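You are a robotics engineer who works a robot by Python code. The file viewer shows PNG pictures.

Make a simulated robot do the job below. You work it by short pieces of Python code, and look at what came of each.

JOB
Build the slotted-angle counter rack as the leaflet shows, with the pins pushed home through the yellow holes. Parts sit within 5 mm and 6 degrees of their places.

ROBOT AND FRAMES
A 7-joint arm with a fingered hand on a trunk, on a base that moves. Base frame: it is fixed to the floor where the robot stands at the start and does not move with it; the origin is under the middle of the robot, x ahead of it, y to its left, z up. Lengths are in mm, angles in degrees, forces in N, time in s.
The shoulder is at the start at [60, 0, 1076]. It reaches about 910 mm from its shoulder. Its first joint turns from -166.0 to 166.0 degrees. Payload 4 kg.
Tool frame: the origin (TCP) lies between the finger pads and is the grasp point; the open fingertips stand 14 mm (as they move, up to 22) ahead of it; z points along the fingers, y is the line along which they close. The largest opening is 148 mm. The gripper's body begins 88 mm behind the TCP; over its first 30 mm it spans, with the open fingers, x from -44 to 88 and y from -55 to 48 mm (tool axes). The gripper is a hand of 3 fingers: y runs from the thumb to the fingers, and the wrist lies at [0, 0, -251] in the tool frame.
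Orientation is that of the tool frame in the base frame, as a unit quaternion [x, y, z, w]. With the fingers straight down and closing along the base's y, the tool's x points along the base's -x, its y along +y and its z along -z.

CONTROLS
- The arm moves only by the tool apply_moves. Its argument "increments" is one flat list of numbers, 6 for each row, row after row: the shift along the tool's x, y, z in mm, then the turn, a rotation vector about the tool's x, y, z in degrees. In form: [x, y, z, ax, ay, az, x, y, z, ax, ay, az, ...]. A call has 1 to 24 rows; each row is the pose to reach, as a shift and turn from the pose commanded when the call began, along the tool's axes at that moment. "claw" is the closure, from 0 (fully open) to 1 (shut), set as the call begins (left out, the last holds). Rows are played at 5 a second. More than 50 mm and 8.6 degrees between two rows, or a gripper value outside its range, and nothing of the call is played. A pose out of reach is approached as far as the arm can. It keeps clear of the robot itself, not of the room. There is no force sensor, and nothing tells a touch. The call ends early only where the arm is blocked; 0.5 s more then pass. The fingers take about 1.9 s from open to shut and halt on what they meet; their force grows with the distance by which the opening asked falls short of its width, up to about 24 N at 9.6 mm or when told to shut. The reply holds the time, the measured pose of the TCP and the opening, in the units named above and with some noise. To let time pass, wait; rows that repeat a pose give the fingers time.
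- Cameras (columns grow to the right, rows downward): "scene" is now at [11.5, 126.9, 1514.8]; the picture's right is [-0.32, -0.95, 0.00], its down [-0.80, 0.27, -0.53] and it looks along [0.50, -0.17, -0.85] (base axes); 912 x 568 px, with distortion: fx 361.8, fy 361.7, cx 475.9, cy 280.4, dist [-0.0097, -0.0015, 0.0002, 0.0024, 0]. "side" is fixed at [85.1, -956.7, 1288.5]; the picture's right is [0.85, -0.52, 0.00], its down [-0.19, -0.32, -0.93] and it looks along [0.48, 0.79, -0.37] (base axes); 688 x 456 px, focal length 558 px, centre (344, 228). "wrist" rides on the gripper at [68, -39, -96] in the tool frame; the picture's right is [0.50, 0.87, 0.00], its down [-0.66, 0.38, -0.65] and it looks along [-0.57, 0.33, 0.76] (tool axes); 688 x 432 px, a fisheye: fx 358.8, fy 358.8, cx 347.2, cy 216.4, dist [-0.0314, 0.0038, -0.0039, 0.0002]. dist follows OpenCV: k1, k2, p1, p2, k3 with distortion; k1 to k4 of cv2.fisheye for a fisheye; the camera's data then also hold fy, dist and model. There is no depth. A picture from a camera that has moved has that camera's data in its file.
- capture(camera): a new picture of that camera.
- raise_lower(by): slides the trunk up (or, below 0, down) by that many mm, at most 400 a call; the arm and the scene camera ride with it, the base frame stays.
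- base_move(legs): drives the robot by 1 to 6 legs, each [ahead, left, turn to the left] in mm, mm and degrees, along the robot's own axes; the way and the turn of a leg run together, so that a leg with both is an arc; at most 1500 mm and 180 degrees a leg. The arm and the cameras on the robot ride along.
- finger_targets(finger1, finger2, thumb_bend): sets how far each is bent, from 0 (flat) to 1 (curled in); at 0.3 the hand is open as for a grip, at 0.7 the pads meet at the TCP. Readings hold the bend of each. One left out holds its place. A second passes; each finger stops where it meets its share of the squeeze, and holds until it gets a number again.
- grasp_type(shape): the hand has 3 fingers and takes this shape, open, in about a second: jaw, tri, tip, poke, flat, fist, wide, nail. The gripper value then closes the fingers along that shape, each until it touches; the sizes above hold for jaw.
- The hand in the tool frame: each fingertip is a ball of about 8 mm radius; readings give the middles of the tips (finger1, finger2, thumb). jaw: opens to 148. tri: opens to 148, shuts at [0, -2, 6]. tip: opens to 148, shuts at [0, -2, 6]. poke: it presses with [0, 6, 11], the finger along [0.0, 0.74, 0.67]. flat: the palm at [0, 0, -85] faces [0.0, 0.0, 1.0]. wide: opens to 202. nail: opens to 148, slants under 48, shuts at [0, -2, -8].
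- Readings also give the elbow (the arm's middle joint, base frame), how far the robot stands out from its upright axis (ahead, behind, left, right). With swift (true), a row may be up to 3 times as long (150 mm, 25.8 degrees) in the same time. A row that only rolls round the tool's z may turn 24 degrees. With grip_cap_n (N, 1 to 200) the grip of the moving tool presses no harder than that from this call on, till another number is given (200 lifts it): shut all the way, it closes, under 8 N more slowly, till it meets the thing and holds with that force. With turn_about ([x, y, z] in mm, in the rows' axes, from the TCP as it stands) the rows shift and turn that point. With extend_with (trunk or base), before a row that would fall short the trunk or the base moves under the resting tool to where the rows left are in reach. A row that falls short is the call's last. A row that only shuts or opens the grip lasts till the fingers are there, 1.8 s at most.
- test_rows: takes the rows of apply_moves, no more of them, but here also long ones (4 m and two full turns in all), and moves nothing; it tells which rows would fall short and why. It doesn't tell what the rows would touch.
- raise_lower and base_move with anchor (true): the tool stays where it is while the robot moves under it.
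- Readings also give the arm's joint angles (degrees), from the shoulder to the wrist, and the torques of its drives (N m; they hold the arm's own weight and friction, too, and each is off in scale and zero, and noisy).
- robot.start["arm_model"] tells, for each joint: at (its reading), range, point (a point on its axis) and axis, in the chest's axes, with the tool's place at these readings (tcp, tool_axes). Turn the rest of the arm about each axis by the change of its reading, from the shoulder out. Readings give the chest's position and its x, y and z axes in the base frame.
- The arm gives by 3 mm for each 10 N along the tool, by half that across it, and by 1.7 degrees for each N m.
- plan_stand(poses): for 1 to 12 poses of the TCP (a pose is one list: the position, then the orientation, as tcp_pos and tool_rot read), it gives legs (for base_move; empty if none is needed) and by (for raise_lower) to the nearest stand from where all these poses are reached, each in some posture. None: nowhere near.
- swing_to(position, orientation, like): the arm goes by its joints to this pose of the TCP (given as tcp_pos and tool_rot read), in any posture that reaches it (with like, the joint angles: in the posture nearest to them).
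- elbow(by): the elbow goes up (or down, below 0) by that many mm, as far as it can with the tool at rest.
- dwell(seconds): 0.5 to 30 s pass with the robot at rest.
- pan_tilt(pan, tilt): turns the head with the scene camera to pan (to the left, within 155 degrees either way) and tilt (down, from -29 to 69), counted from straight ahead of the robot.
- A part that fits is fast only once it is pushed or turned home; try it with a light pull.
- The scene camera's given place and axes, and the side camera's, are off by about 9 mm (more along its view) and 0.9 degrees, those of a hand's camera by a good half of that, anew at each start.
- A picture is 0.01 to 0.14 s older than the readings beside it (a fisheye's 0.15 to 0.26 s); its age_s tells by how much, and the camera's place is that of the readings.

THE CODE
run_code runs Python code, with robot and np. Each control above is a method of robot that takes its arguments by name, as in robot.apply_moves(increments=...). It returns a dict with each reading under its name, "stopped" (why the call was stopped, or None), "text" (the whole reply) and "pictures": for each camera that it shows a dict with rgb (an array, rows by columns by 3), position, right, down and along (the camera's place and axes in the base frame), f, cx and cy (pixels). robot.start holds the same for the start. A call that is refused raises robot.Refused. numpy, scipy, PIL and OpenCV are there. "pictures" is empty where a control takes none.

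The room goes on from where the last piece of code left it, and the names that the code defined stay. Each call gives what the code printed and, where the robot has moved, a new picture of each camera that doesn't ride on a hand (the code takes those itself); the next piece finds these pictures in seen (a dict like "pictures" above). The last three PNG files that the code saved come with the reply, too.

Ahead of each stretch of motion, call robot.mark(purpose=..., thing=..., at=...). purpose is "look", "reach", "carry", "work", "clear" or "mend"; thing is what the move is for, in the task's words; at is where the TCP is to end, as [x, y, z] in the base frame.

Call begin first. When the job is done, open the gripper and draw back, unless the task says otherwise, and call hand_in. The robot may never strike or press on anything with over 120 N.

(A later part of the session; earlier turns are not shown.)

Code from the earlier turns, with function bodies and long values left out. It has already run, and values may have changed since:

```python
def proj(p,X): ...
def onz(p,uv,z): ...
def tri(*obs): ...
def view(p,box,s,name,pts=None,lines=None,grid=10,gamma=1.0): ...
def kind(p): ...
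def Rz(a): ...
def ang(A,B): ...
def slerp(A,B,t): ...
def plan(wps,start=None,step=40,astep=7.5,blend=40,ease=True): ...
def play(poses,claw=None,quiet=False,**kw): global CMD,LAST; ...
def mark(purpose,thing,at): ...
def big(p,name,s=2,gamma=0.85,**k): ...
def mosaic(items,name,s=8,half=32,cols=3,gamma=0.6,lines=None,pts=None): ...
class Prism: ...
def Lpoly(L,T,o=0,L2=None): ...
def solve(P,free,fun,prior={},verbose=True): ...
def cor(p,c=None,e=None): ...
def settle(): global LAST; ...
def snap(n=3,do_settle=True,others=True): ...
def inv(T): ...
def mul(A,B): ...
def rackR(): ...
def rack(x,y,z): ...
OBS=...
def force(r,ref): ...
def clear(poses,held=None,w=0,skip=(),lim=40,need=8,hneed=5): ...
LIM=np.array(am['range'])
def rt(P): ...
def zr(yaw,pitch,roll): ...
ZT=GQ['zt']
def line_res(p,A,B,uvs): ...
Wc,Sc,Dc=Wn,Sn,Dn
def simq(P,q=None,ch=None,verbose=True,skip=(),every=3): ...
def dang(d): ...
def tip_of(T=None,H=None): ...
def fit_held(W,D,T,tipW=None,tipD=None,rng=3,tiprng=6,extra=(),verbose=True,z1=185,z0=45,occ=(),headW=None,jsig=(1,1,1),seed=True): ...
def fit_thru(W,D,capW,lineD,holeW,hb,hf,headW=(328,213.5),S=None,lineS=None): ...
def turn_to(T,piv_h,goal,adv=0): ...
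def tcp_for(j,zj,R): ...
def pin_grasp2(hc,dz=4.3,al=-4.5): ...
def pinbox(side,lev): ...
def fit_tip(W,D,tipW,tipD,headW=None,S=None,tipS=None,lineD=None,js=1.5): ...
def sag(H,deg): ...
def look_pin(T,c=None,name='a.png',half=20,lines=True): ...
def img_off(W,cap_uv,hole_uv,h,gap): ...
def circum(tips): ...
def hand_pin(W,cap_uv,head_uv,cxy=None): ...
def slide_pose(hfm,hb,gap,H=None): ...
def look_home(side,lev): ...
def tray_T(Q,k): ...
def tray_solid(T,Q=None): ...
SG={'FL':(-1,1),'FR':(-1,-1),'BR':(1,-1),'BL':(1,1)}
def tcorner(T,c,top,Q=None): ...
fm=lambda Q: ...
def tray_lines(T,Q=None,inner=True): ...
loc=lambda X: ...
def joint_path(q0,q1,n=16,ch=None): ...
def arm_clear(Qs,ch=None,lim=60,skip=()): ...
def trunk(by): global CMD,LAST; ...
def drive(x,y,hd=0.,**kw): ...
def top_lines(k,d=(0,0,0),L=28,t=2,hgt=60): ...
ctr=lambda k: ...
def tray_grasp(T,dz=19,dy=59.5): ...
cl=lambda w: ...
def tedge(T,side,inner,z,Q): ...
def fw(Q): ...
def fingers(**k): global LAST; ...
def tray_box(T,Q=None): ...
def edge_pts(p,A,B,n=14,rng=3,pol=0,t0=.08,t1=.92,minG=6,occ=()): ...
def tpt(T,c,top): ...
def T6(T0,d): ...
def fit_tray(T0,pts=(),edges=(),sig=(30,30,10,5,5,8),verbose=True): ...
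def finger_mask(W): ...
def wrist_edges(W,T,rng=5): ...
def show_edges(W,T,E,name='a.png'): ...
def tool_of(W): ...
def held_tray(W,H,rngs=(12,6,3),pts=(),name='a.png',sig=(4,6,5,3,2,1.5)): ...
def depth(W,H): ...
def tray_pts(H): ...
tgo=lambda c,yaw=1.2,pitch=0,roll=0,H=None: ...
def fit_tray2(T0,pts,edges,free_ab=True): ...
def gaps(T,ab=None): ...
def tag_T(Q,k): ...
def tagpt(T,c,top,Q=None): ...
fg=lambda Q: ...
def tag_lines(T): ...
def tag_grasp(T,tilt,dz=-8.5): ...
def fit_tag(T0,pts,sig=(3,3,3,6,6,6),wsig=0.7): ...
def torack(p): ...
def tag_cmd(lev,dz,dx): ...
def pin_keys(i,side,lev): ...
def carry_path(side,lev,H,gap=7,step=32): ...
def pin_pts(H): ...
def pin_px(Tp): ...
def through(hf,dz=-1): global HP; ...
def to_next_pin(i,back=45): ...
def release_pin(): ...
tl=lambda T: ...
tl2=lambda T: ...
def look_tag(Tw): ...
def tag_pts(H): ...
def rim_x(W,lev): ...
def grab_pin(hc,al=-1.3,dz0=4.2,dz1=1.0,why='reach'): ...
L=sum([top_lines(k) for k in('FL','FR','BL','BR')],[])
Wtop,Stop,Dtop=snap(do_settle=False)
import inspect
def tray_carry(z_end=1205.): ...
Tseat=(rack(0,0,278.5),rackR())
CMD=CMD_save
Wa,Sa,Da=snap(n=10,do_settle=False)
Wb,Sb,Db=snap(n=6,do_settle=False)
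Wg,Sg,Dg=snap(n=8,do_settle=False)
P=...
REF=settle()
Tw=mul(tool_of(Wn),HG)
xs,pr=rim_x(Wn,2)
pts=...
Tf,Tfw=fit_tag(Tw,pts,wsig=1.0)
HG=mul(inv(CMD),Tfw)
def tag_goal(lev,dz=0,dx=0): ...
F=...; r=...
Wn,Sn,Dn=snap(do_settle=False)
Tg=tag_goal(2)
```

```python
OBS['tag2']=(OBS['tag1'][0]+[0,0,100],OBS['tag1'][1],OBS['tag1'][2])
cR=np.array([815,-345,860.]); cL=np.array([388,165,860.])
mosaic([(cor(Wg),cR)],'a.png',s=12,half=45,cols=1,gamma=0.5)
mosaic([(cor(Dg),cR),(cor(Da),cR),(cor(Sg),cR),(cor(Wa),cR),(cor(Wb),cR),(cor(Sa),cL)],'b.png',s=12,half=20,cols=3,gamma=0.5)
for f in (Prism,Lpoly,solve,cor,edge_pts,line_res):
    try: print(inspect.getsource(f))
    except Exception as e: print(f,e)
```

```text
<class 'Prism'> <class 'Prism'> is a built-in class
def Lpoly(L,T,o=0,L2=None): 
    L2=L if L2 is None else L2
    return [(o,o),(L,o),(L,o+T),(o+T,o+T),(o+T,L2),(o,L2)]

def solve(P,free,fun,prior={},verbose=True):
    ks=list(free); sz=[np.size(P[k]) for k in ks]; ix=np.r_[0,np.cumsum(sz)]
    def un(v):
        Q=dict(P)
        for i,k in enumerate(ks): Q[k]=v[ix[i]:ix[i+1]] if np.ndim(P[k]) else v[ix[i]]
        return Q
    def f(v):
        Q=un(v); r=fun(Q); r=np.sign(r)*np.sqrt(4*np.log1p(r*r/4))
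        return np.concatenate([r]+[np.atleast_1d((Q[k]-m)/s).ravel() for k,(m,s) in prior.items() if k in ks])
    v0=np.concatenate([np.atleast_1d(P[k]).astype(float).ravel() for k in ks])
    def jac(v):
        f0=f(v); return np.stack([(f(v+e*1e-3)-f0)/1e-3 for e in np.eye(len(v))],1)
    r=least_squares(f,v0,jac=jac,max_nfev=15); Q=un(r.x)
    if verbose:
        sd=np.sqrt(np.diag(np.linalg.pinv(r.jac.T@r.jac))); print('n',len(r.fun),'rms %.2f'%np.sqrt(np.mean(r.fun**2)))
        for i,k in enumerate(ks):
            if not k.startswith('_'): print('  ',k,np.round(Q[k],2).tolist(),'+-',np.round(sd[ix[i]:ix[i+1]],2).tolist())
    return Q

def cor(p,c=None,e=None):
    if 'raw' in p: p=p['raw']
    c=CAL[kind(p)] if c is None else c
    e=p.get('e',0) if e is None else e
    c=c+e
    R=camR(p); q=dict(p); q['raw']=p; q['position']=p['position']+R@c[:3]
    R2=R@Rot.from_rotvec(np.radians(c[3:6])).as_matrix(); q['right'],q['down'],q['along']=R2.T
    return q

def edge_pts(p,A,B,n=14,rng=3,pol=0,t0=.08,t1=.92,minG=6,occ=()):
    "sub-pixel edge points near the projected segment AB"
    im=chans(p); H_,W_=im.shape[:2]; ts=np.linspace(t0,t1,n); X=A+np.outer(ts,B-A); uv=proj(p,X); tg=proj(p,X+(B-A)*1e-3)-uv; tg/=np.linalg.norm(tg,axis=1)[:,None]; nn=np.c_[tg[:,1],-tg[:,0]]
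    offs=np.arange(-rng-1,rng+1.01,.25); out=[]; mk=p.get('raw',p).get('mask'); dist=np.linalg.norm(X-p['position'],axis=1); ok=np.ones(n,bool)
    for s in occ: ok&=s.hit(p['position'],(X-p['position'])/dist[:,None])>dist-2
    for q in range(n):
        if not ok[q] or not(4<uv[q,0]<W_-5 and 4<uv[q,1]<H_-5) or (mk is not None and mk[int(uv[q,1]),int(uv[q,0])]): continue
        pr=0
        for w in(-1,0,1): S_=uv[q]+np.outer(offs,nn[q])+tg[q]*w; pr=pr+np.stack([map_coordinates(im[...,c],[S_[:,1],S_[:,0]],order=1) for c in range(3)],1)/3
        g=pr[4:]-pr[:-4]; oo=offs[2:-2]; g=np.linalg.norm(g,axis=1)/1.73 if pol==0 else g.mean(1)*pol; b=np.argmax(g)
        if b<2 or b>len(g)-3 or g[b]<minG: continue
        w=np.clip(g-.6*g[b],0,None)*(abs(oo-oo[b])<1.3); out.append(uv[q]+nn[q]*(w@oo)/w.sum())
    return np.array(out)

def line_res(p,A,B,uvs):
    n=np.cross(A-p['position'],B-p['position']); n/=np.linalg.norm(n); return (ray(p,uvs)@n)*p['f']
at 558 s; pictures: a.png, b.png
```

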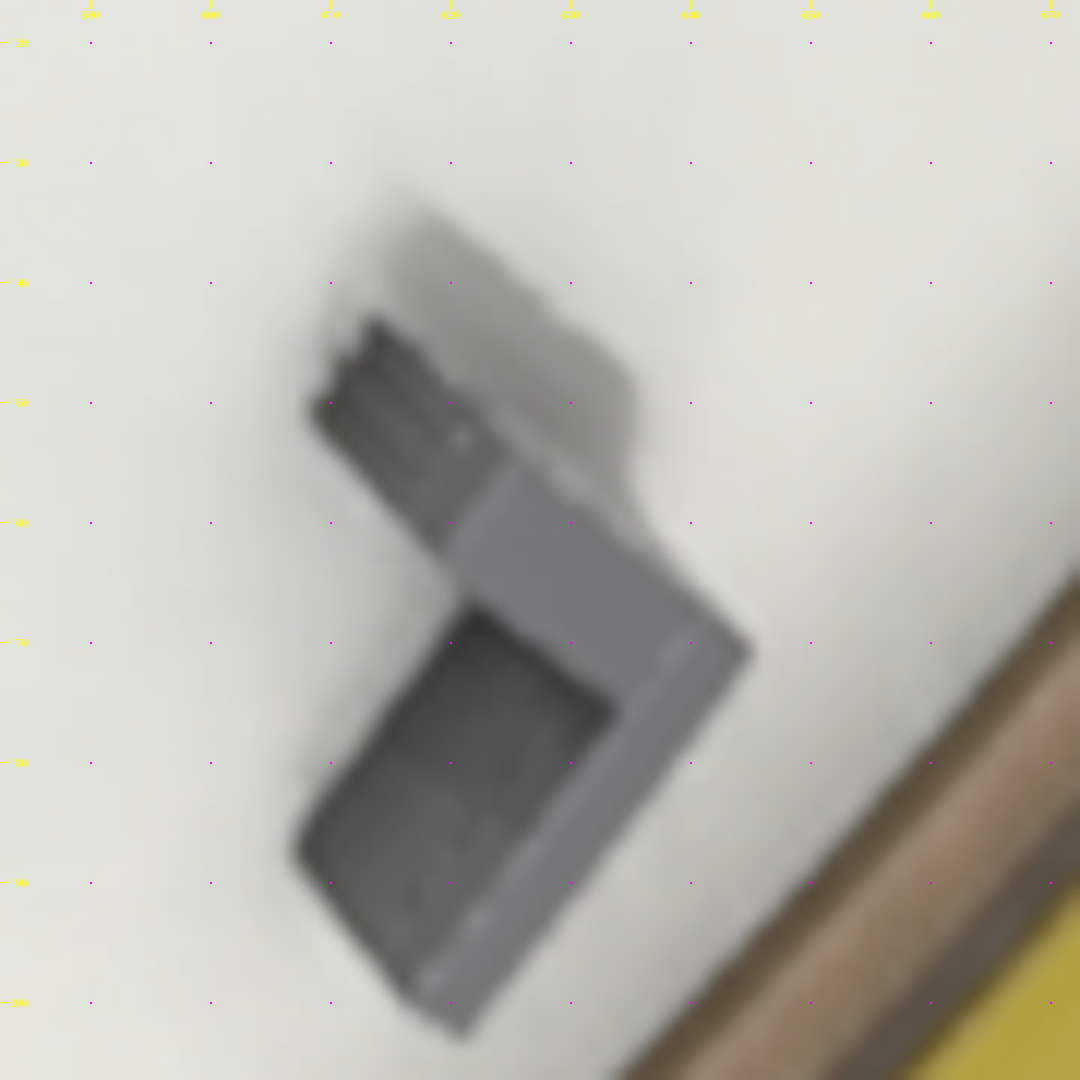

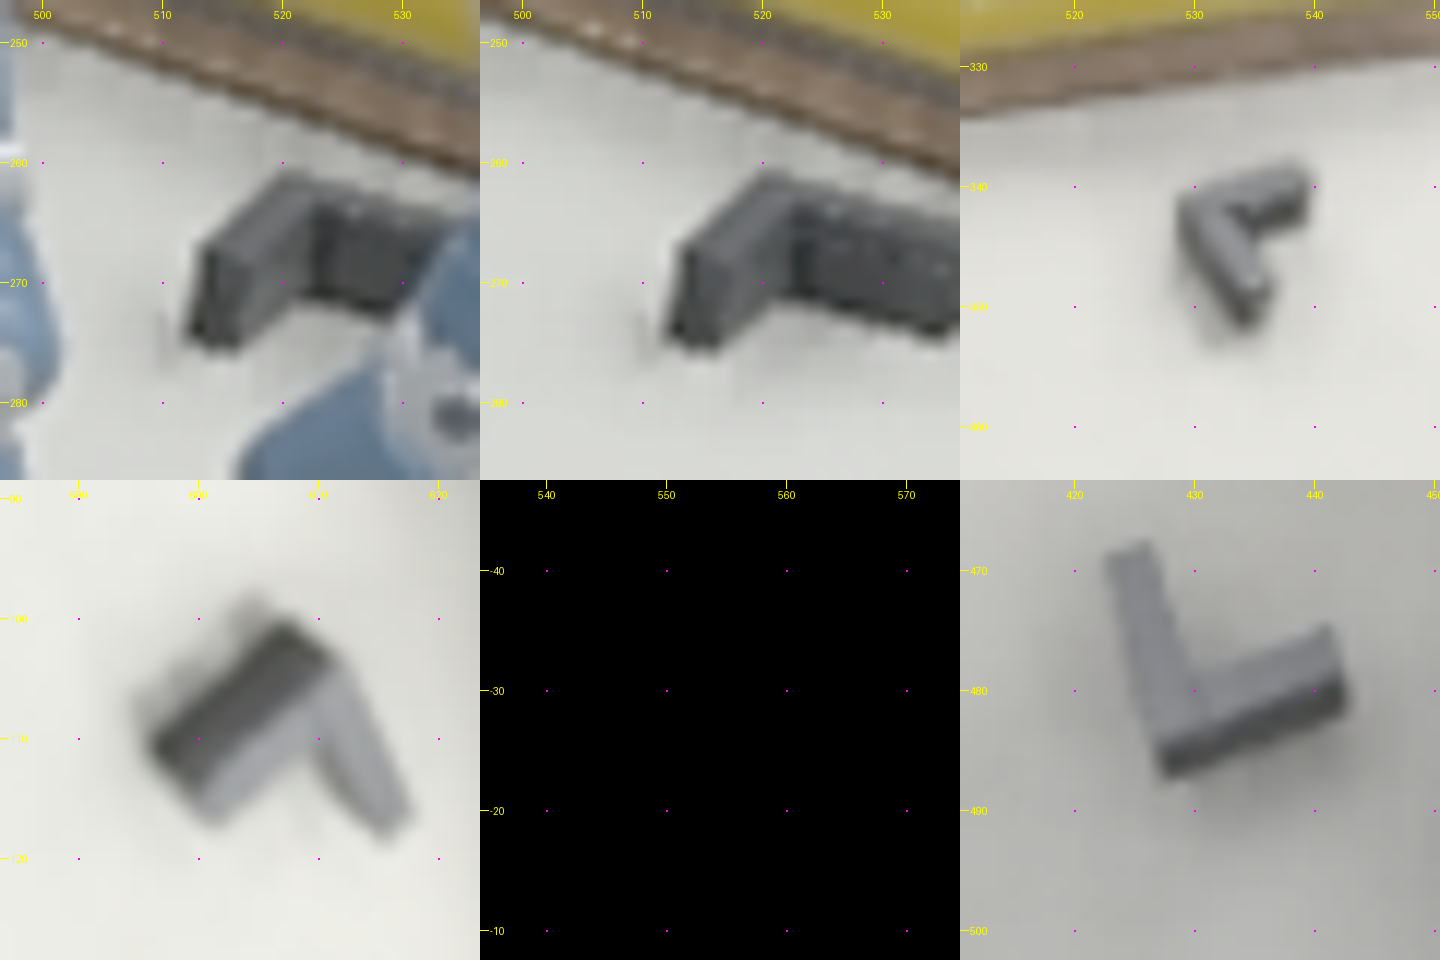

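```python
def cpt(T,c,Q=None):
    Q=Q or CQ; Lc,Tc,Hc=Q['dim']; m={'0':0,'T':Tc,'L':Lc,'H':Hc}
    return T[0]+T[1]@np.array([m[c[0]],m[c[1]],m[c[2]]])
def cap_T(Q,k): return np.r_[Q[k][:2],ZT],Rz(Q[k][2])
def cap_lines(T):
    o=['00','L0','LT','TT','TL','0L']
    return [(cpt(T,o[i]+z),cpt(T,o[(i+1)%6]+z)) for i in range(6) for z in 'H0']+[(cpt(T,c+'0'),cpt(T,c+'H')) for c in o]
CP=[(Wg,'R',c,uv) for c,uv in {'00H':(645.4,170.7),'L0H':(625.1,154.4),'LTH':(619.7,162.4),'TTH':(634.1,175.8),'0LH':(621.0,203.5),'TLH':(616.3,199.8),'TL0':(606.4,187.3),'TT0':(621.6,166.2),'L00':(613.4,142.3),'LT0':(607.8,150.4)}.items()]
CP+=[(Da,'R',c,uv) for c,uv in {'00H':(520.4,260.4),'L0H':(512.7,266.7),'L00':(511.6,274.6),'LT0':(516.2,276.2),'TT0':(522.7,271.4)}.items()]
CP+=[(Sa,'L',c,uv) for c,uv in {'00H':(426.4,484.8),'000':(427.4,487.7),'L0H':(442.2,478.6),'LTH':(441.3,474.2),'L00':(442.9,481.9),'0LH':(422.3,468.4),'TLH':(426.3,467.3),'TTH':(429.7,478.8)}.items()]
CQ={'dim':np.array([33,9,18.]),'R':np.array([835,-330,200.]),'L':np.array([375,175,-75.]),'w':np.zeros(3)}
f=lambda Q:np.concatenate([(proj(cor(p),cpt(cap_T(Q,k),c,Q)+(Q['w'] if kind(p)=='wrist' else 0))[0]-uv)/0.4 for p,k,c,uv in CP])
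for it in range(3): CQ=solve(CQ,['dim','R','L','w'],f,prior={'w':(0,1.5)},verbose=it==2)
print(np.round(f(CQ)*.4,1).tolist())
TR,TL=cap_T(CQ,'R'),cap_T(CQ,'L')
mosaic([(cor(Wg),cR),(cor(Da),cR),(cor(Sg),cR),(cor(Wa),cR),(cor(Sa),cL),(cor(Stop),cL)],'b.png',s=8,half=30,cols=3,gamma=0.5,lines=cap_lines(TR)+cap_lines(TL))
print(SG, torack(TL[0]))
```

```text
n 49 rms 0.96
   dim [34.11, 8.41, 16.21] +- [0.27, 0.24, 0.28]
   R [832.73, -335.15, 200.48] +- [0.68, 0.59, 0.4]
   L [384.08, 173.72, -69.09] +- [0.38, 0.4, 0.84]
   w [-1.44, 0.38, -1.72] +- [1.11, 0.56, 0.92]
[0.0, 0.2, 0.3, -0.1, -0.6, 0.9, 0.7, -0.4, -0.2, -0.4, -0.5, 0.2, -0.3, -0.1, 2.5, -3.1, 0.4, -0.1, -0.0, 0.5, -0.1, -0.0, 0.1, 0.0, 0.1, 0.4, 0.1, 0.1, -0.7, -0.1, 0.1, -0.5, -0.2, 0.2, 0.3, -0.3, 0.0, 0.2, -0.0, 0.1, 0.1, 0.2, -0.0, -0.1, -0.3, 0.1]
{'FL': (-1, 1), 'FR': (-1, -1), 'BR': (1, -1), 'BL': (1, 1)} [-57.33 231.11   0.  ]
at 558 s; pictures: b.png
```

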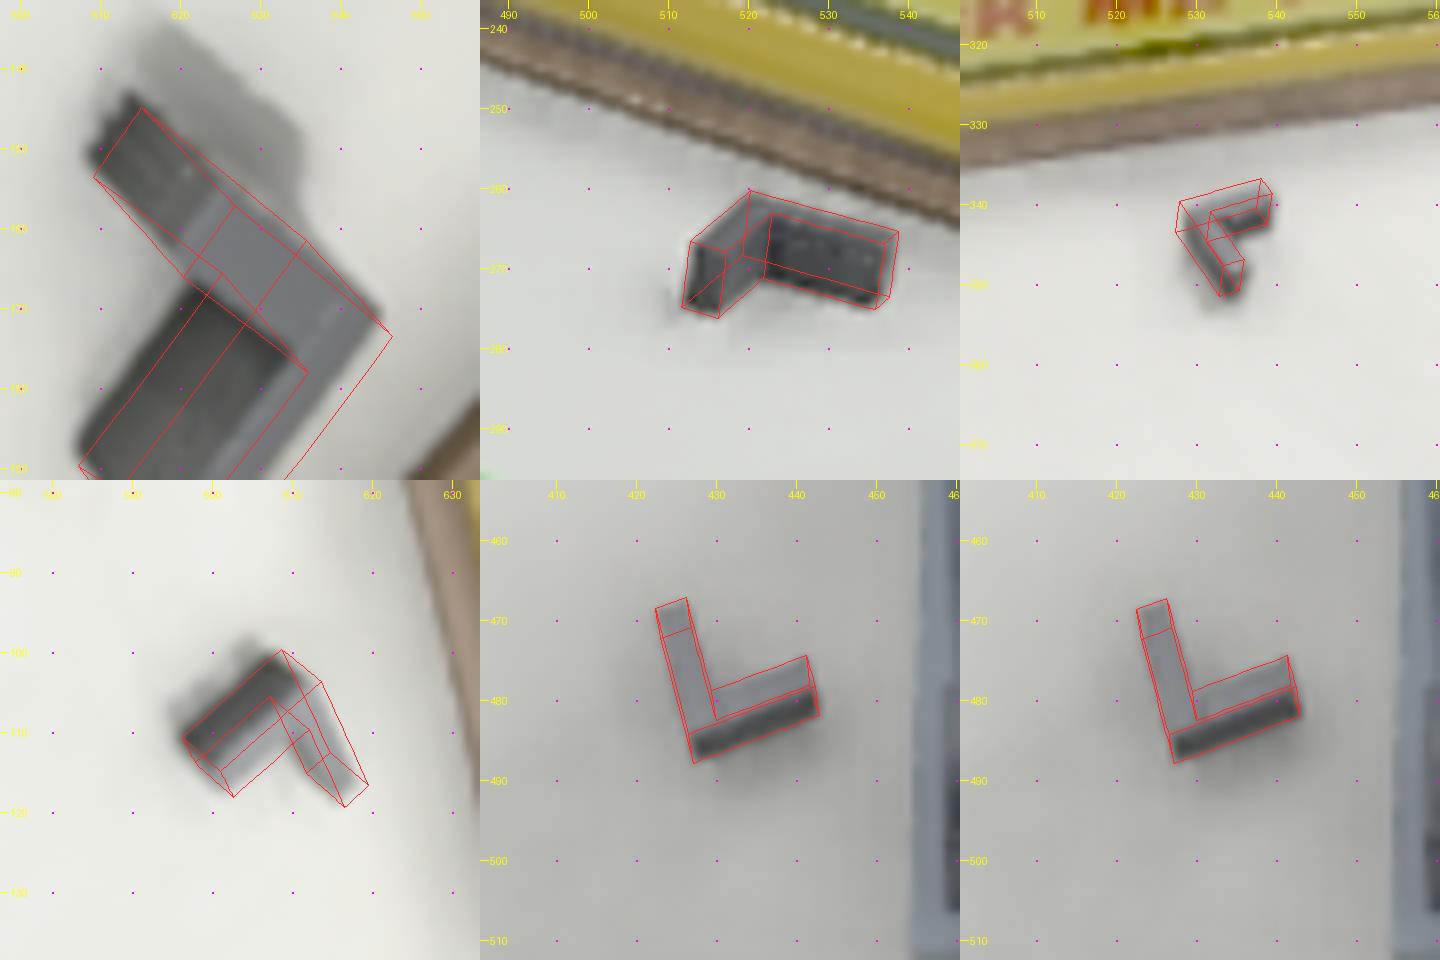

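```python
s=cor(Sg); sa=cor(Sa)
for nm,p,uv in [('wall base 1',s,(612,300)),('wall base 2',s,(718,437)),('door bottom',s,(820,560)),('bin foot',cor(Sb),(622,385)),('bin foot',cor(Sb),(645,392)),('corner',s,(606,285))]:
    print(nm,onz(p,uv,0))
print('bin top',tri([sa if 0 else cor(Wg),cor(Wa)],[(393,312),(648,165)]) if 1 else 0)
view(cor(Dg),(300,250,688,456),3.5,'a.png',grid=20,gamma=0.6)
view(cor(Sg),(455,285,585,355),10,'b.png',grid=10,gamma=0.8)
big(cor(Wn),'c.png',s=2)
print(LIM)
```

```text
wall base 1 [[ 2063.13 -1162.35    -0.  ]]
wall base 2 [[ 1021.32 -1353.19     0.  ]]
door bottom [[  523.04 -1471.86     0.  ]]
bin foot [[1330.21 -990.32   -0.  ]]
bin foot [[ 1283.47 -1099.39     0.  ]]
corner [[ 2240.28 -1172.18     0.  ]]
Traceback (most recent call last):
  File "code283", line 4, in <module>
    print('bin top',tri([sa if 0 else cor(Wg),cor(Wa)],[(393,312),(648,165)]) if 1 else 0)
                    ~~~^^^^^^^^^^^^^^^^^^^^^^^^^^^^^^^^^^^^^^^^^^^^^^^^^^^^^^
  File "code3", line 38, in tri
    d=ray(p,uv)[0]; M=np.eye(3)-np.outer(d,d); A+=M; b+=M@p['position']
      ~~~^^^^^^
  File "code3", line 21, in ray
    uv=np.atleast_2d(np.array(uv,float)); x=(uv[:,0]-p['cx'])/p['f']; y=(uv[:,1]-p['cy'])/p.get('fy',p['f'])
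                     ~~~~~~~~^^^^^^^^^^
TypeError: float() argument must be a string or a real number, not 'dict'
at 558 s; pictures: none, as the robot has not moved
```

```python
view(cor(Dg),(300,250,688,456),3.5,'a.png',grid=20,gamma=0.6)
view(cor(Sg),(455,285,585,355),10,'b.png',grid=10,gamma=0.8)
view(cor(Wg),(520,230,688,400),7,'c.png',grid=10,gamma=0.8)
print(LIM)
print(OBS['table'])
```

```text
[[-164.  164.]
 [ -84.  118.]
 [-147.  147.]
 [   2.  147.]
 [-164.  164.]
 [-115.  115.]
 [-172.  172.]]
(array([595.  , -35.  , 834.76]), array([[ 0.98, -0.18,  0.  ],
       [ 0.18,  0.98,  0.  ],
       [ 0.  ,  0.  ,  1.  ]]), array([312., 505.,  15.]))
at 558 s; pictures: a.png, b.png, c.png
```

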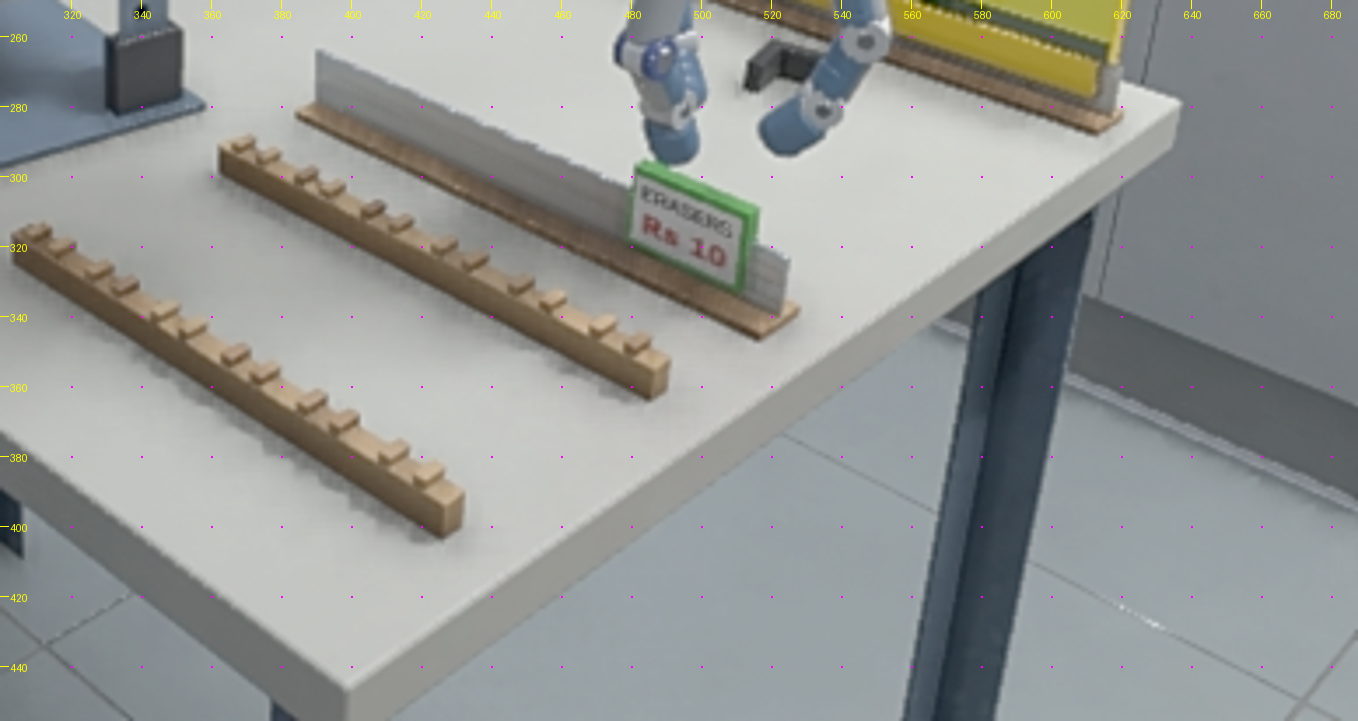

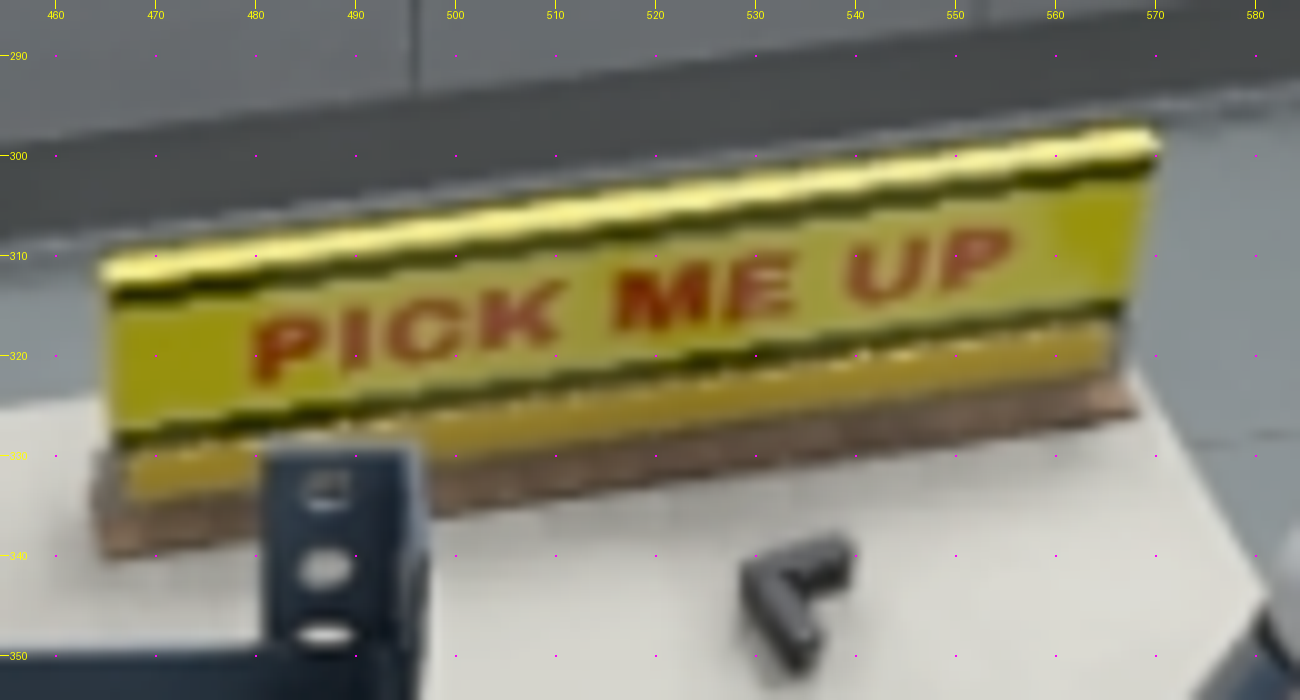

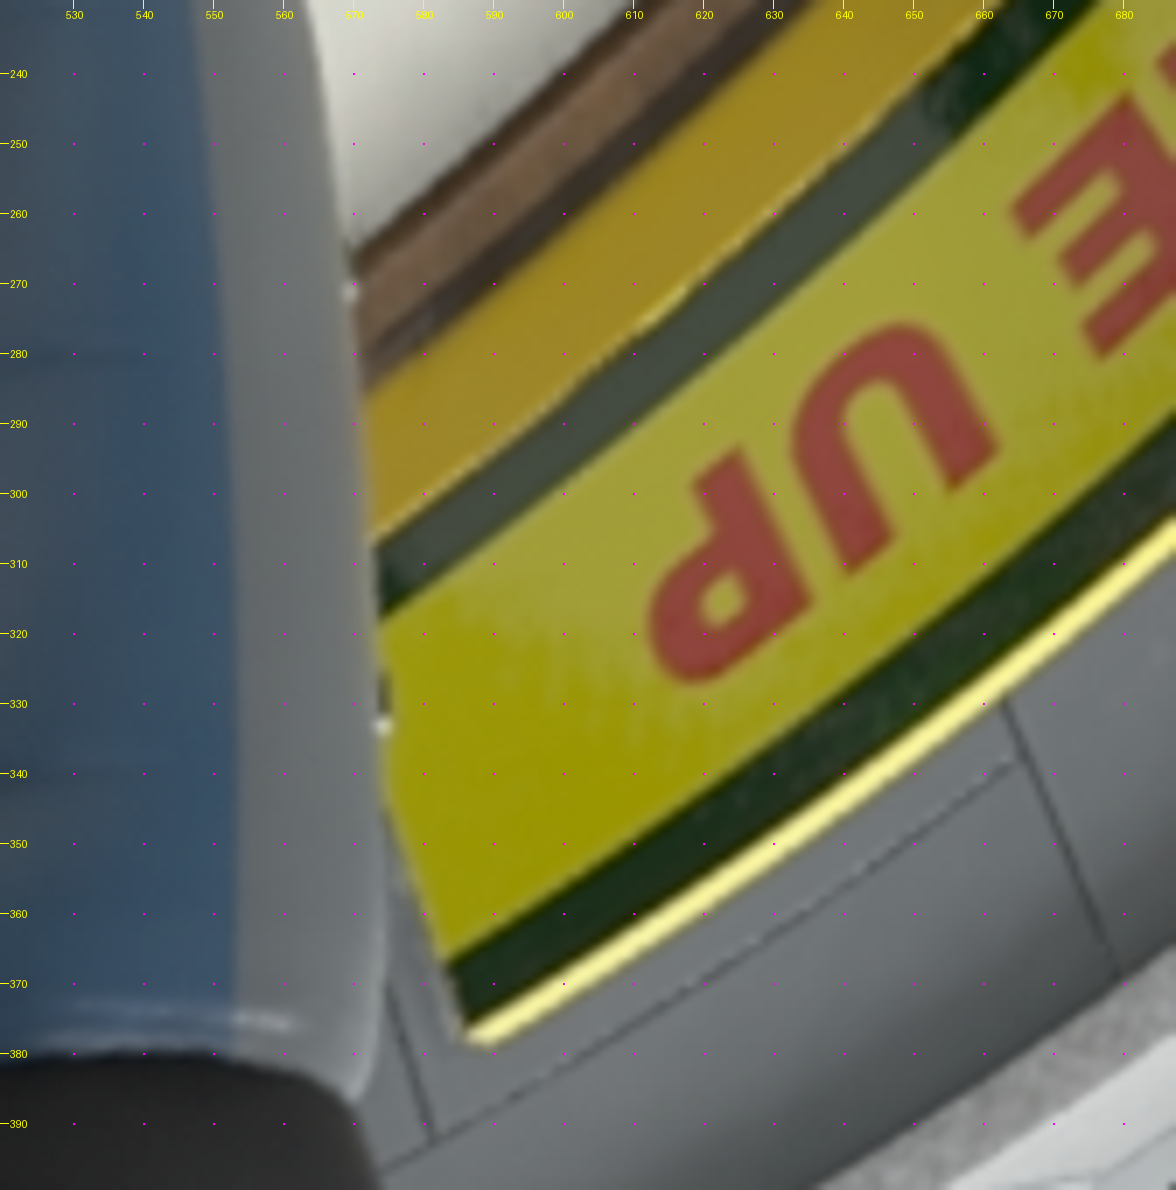

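```python
def hpt(T,c,Q=None):
    # origin: middle of the top face; x = back, y = left
    Q=Q or HQ; th,wd,hb,ws,hs,lip=Q['dim']
    sy=1 if c[1]=='L' else -1; sx=-1 if c[0]=='F' else 1
    v={'t':(sx*th/2,sy*wd/2,0),'b':(sx*th/2,sy*wd/2,-hb),'u':(sx*(th/2+lip),sy*ws/2,-hb),'s':(sx*(th/2+lip),sy*ws/2,-hb-hs)}[c[2]]
    return T[0]+T[1]@np.array(v)
def hdr_T(Q): return Q['p'].copy(),Rz(Q['yaw'])
def hdr_lines(T):
    o=[]
    for z in 'tbs': o+=[(hpt(T,a+z),hpt(T,b+z)) for a,b in(('FL','FR'),('FR','BR'),('BR','BL'),('BL','FL'))]
    for c in('FL','FR','BL','BR'): o+=[(hpt(T,c+'t'),hpt(T,c+'b')),(hpt(T,c+'u'),hpt(T,c+'s'))]
    return o
HP=[(Da,c,uv) for c,uv in {'FLt':(464.3,186.2),'FRt':(623.2,229.3),'BRt':(626.3,227.5),'FRb':(616.0,267.3),'FLb':(461.8,218.2),'FRs':(611.3,277.5),'FLs':(463.2,228.0)}.items()]
HP+=[(Sg,c,uv) for c,uv in {'FLt':(464.7,313.1),'BLt':(464.4,310.4),'FRt':(570.6,299.7),'BRt':(569.4,297.0),'FLb':(465.7,329.6),'FRb':(567.1,316.1),'FLs':(467.4,334.9),'FRs':(565.1,321.2)}.items()]
HP+=[(Wg,'FRt',(586.0,376.6))]
HQ={'dim':np.array([8,322,75,308,25,0.5]),'p':np.array([893,-306,955.]),'yaw':10.6,'e':np.zeros(3)}
f=lambda Q:np.concatenate([(proj(cor(p),hpt(hdr_T(Q),c,Q)+(Q['e'] if kind(p)=='scene' else 0))[0]-uv)/(0.4 if kind(p)!='wrist' else 1.5) for p,c,uv in HP])
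for it in range(3): HQ=solve(HQ,['dim','p','yaw','e'],f,prior={'e':(0,1.5),'dim':(np.array([8,322,75,308,25,0.5]),np.array([3,20,20,20,20,0.5]))},verbose=it==2)
print(np.round(f(HQ)*.4,1).tolist()); TH=hdr_T(HQ)
OBS['header']=(TH[0]-[0,0,(TH[0][2]-ZT)/2],TH[1],np.array([5,162,(TH[0][2]-ZT)/2]))
gc=TR[0]+TR[1]@[6.2,6.2,0]; print('right cap grasp centre',gc,'in header frame',(gc-TH[0])@TH[1])
d=cor(Da); print('corner',onz(d,(398.5,446),ZT),onz(d,(637,279),ZT))
view(cor(Da),(440,170,650,310),6,'c.png',grid=0,lines=hdr_lines(TH))
```

```text
n 41 rms 0.64
   dim [10.28, 320.51, 68.78, 311.33, 20.78, 0.31] +- [1.07, 0.82, 0.71, 1.14, 0.8, 0.46]
   p [892.45, -306.73, 953.59] +- [1.3, 0.97, 0.68]
   yaw 10.7 +- [0.16]
   e [-1.45, -0.66, -0.62] +- [1.13, 1.12, 1.05]
[0.1, 0.0, 0.3, 0.2, -0.1, 0.5, 0.0, 0.1, -0.0, -0.4, -0.2, 0.1, -0.5, -0.3, 0.6, -0.4, 0.3, -0.1, -0.1, -0.6, -0.2, -0.0, -0.0, 0.4, -0.0, 0.1, -0.1, -0.1, -0.4, 0.2, -0.0, 0.6]
right cap grasp centre [ 829.09 -343.13  850.15] in header frame [ -69.01  -23.99 -103.44]
corner [[ 381.03 -581.09  850.15]] [[ 977.03 -471.4   850.15]]
at 558 s; pictures: c.png
```

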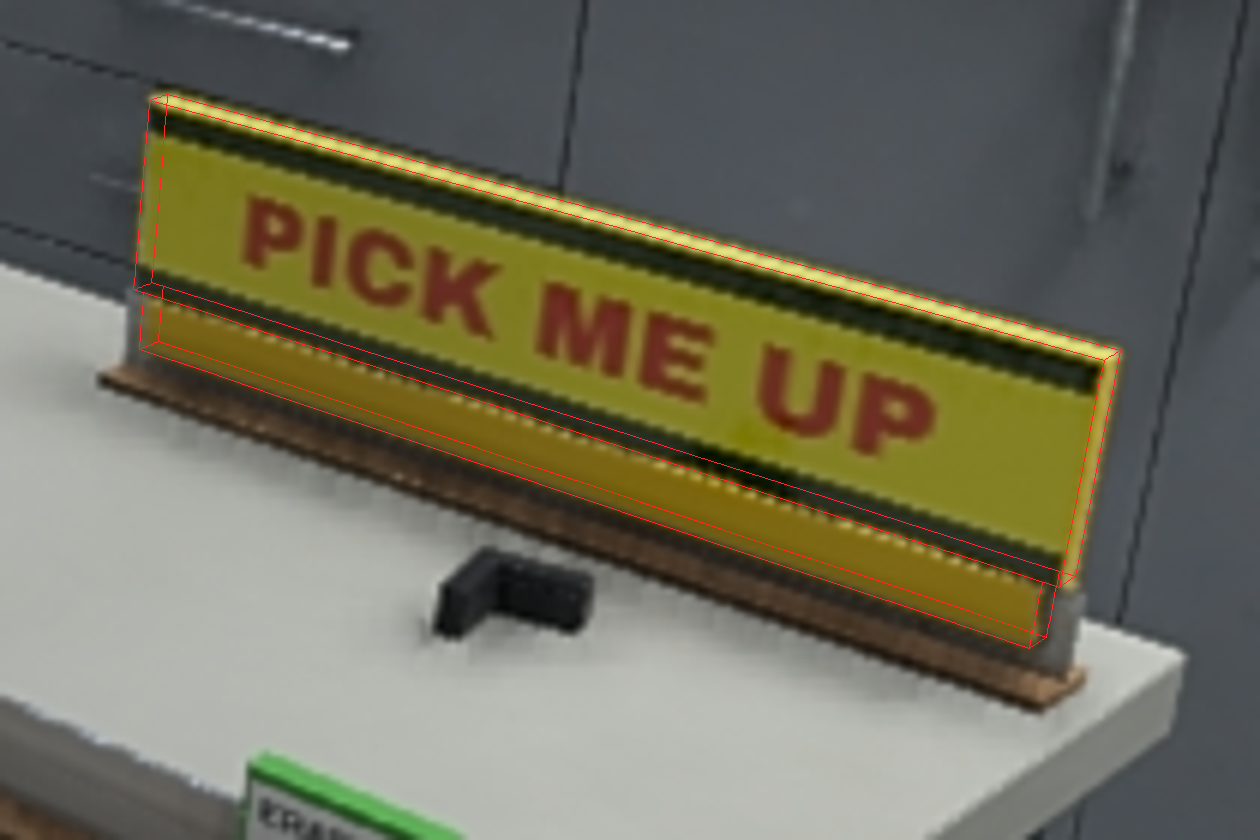

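```python
def cap_grasp(T,off=150,a=6.2,dz=16.6):
    yaw=np.degrees(np.arctan2(T[1][1,0],T[1][0,0])); return T[0]+T[1]@[a,a,dz],zr(yaw+45+off,0,180)
gL=cap_grasp(TL); print(gL[0])
G=tag_cmd(2,-1.5,0.5)
endp=(G[0]+[-10,12,85],zr(105,0,180))
mark('clear','green tag',endp[0])
r=play([G,G],claw=cl(36)); assert r['gripper_width']>26
r=play(plan([(G[0]+[0,0,40],G[1],12),endp],step=30))
Wc,Sc,Dc=snap(do_settle=False)
mosaic([(cor(Wc),Tg[0]-[0,0,10]),(cor(Dc),Tg[0]-[0,0,15]),(cor(Sc),Tg[0]-[0,0,15])],'b.png',s=6,half=40,lines=tag_lines(Tg),gamma=0.8)
```

```text
[392.09 170.14 866.75]
t 559.2 stopped None tcp [ 367.1  -55.4 1156.5] err [-1.42  1.5  -0.22] rot err [ 0.   -0.02 -0.13] w 18.6 
  q [-22.3, 5.7, 23.9, 104.8, 0.5, 72.3, 43.6] tq [-0.48, -7.84, -0.15, -6.28, 0.03, 0.0, 0.02] 
  tips [[7.1, 7.5, 4.8], [-10.3, 6.9, 4.5], [0.7, -17.9, 4.8]] elbow [166.0, -285.7, 1480.8] chest [49.1, -325.4, 1151.8]
Traceback (most recent call last):
  File "code286", line 7, in <module>
    r=play([G,G],claw=cl(36)); assert r['gripper_width']>26
                                      ^^^^^^^^^^^^^^^^^^^^^
AssertionError
at 559 s; pictures: scene, side
```

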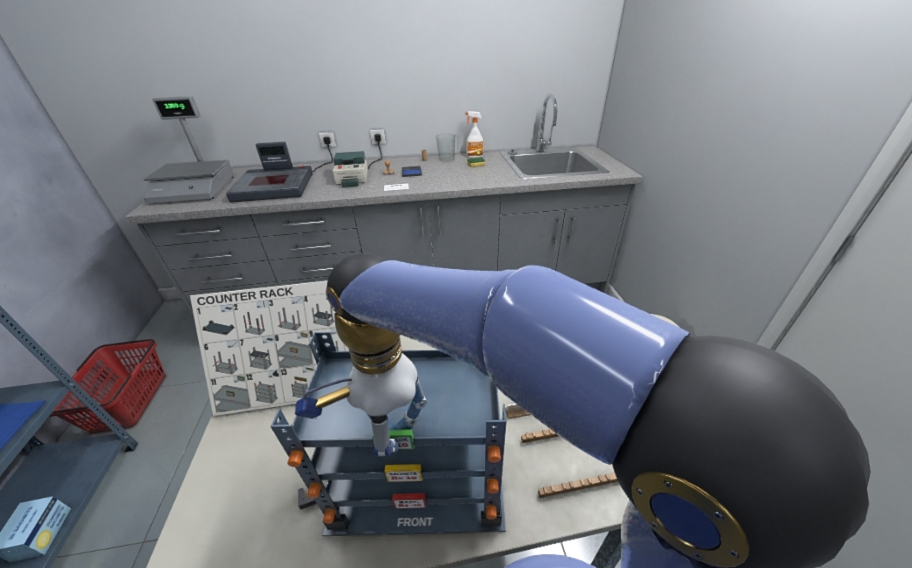

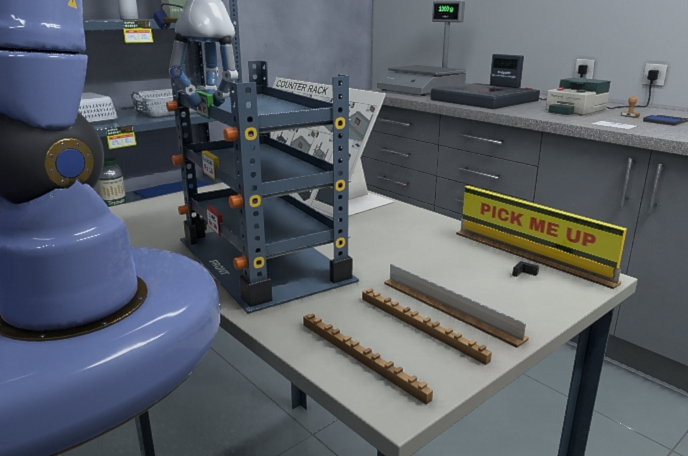

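```python
r=robot.capture(camera='wrist'); print({k:r[k] for k in r if k not in('pictures','text')})
r=settle(); print(r['gripper_width'],r['fingertips']); assert r['gripper_width']>28
r=play(plan([(G[0]+[0,0,40],G[1],12),endp],step=30))
Wc,Sc,Dc=snap(do_settle=False)
mosaic([(cor(Wc),Tg[0]-[0,0,10]),(cor(Dc),Tg[0]-[0,0,15]),(cor(Sc),Tg[0]-[0,0,15])],'b.png',s=6,half=40,lines=tag_lines(Tg),gamma=0.8)
```

```text
{'stopped': None, 'taken': ''}
37.0 [[22.3, 13.2, 5.1], [-22.3, 12.6, 6.8], [-0.4, -26.0, 5.9]]
t 561.2 stopped None tcp [ 357.9  -46.3 1243.3] err [-0.62 -1.4   1.58] rot err [ 0.14  0.18 -0.14] w 37.0 
  q [-23.8, 2.4, 25.7, 93.0, -0.9, 84.8, 34.5] tq [-0.58, -6.72, -0.3, -6.81, -0.02, 0.06, 0.03] 
  tips [[22.3, 13.2, 5.1], [-22.3, 12.6, 6.8], [-0.4, -26.0, 5.9]] elbow [148.6, -295.9, 1486.9] chest [49.1, -325.4, 1151.9]
snap: cam-cmd [-0.61  0.33  0.76] read-cmd [-0.62 -1.4   1.58] rot [0.05, 0.07, -0.15]
at 561 s; pictures: scene, side, b.png
```

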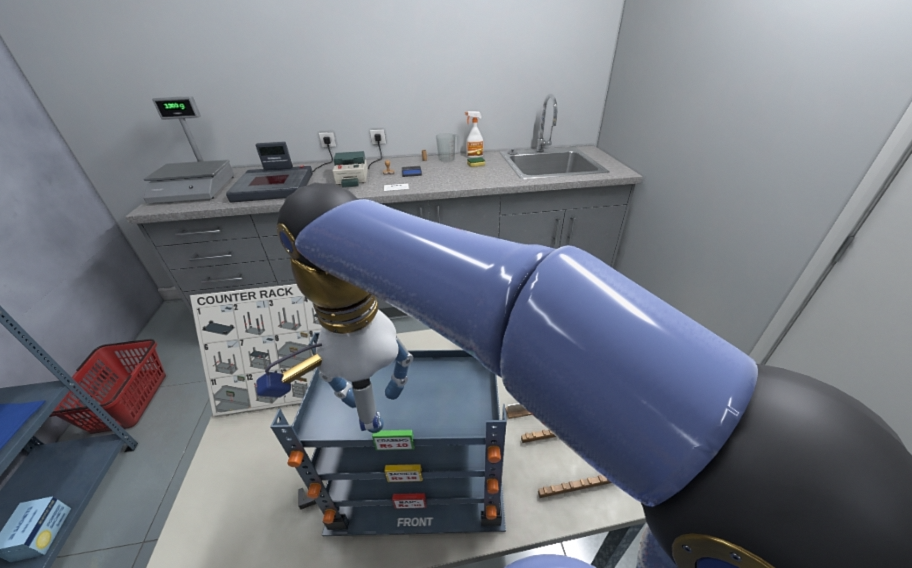

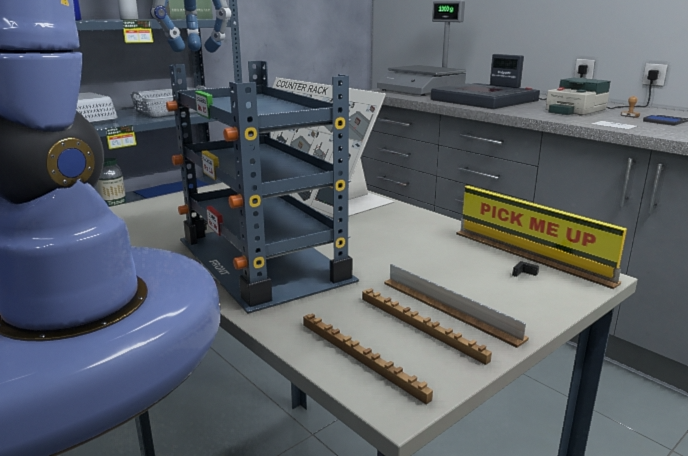

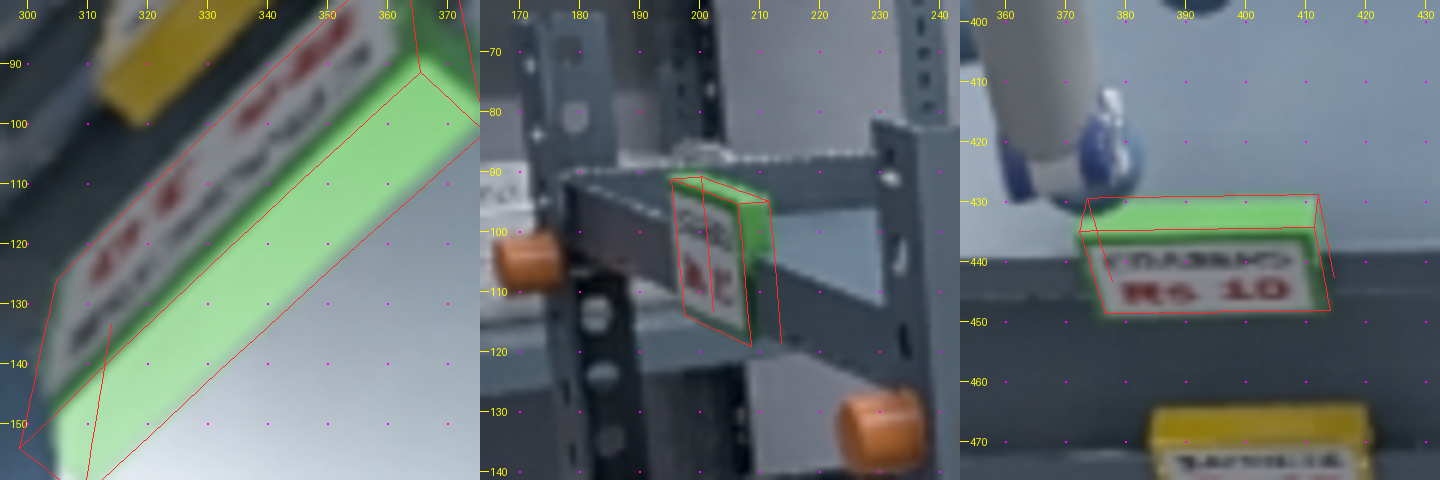

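```python
hov=(gL[0]+[0,4,36],gL[1])
mark('reach','left cap',gL[0])
r=drive(-60,160,-15.)
Wd,Sd,Dd=snap(n=6,do_settle=False)
P=plan([(hov[0]+[-20,45,170],slerp(CMD[1],hov[1],.8),90),(hov[0]+[0,8,45],hov[1],25),hov],step=42,astep=8)
clear(P+[gL],w=36,skip=('table',)); Qs=simq(P+[gL]); arm_clear(Qs); rt(P+[gL])
mosaic([(cor(Sd),cL),(cor(Wd),cL),(cor(Sd),rack(-85,150,346))],'b.png',s=8,half=30,cols=3,gamma=0.5,lines=cap_lines(TL)+L)
```

```text
base [  52.5 -327.4   -0.5] -> [-3.3, 168.2, -14.5] None tcp [ 364.7  369.  1242.7] chest [-2.4, 172.3, 1151.0]
snap: cam-cmd [ 0.43 -1.8  -0.26] read-cmd [0. 0. 0.] rot [0.08, -0.06, 0.11]
13 rows; clearances {('postFL', 'hand'): (21, 12.0, 0), ('tray1', 'hand'): (28, 11.0, 0), ('pin1L', 'hand'): (30, 11.0, 0), ('tray0', 'hand'): (29, 12.0, 0), ('tray2', 'hand'): (33, 12.0, 3), ('pin0L', 'hand'): (32, 12.0, 18), ('sFL', 'hand'): (22, 12.0, 18), ('pin2L', 'hand'): (35, 12.0, 3)}
0 [-23   1  25  97   0  82  30] err 0.0 elbow [  93.  178. 1487.]
3 [-17  -2  19 116   1  66   3] err 0.0 elbow [  79.  170. 1489.]
6 [-12   4  13 128  -1  48 -18] err 0.0 elbow [ 116.  163. 1484.]
9 [ -9  20  10 131  -7  29 -25] err 0.0 elbow [ 207.  150. 1454.]
12 [-11  32   6 131 -11  17 -23] err 0.0 elbow [ 266.  149. 1417.]
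forearm clearance {'postFL': (19, 12), 'pin2L': (33, 12), 'tray2': (29, 12)} max q4 132
arm clearance {'postFL': (19, 12), 'tray2': (29, 12), 'pin2L': (33, 12), 'tray1': (59, 12)}
every row is in reach
at 565 s; pictures: scene, side, b.png
```

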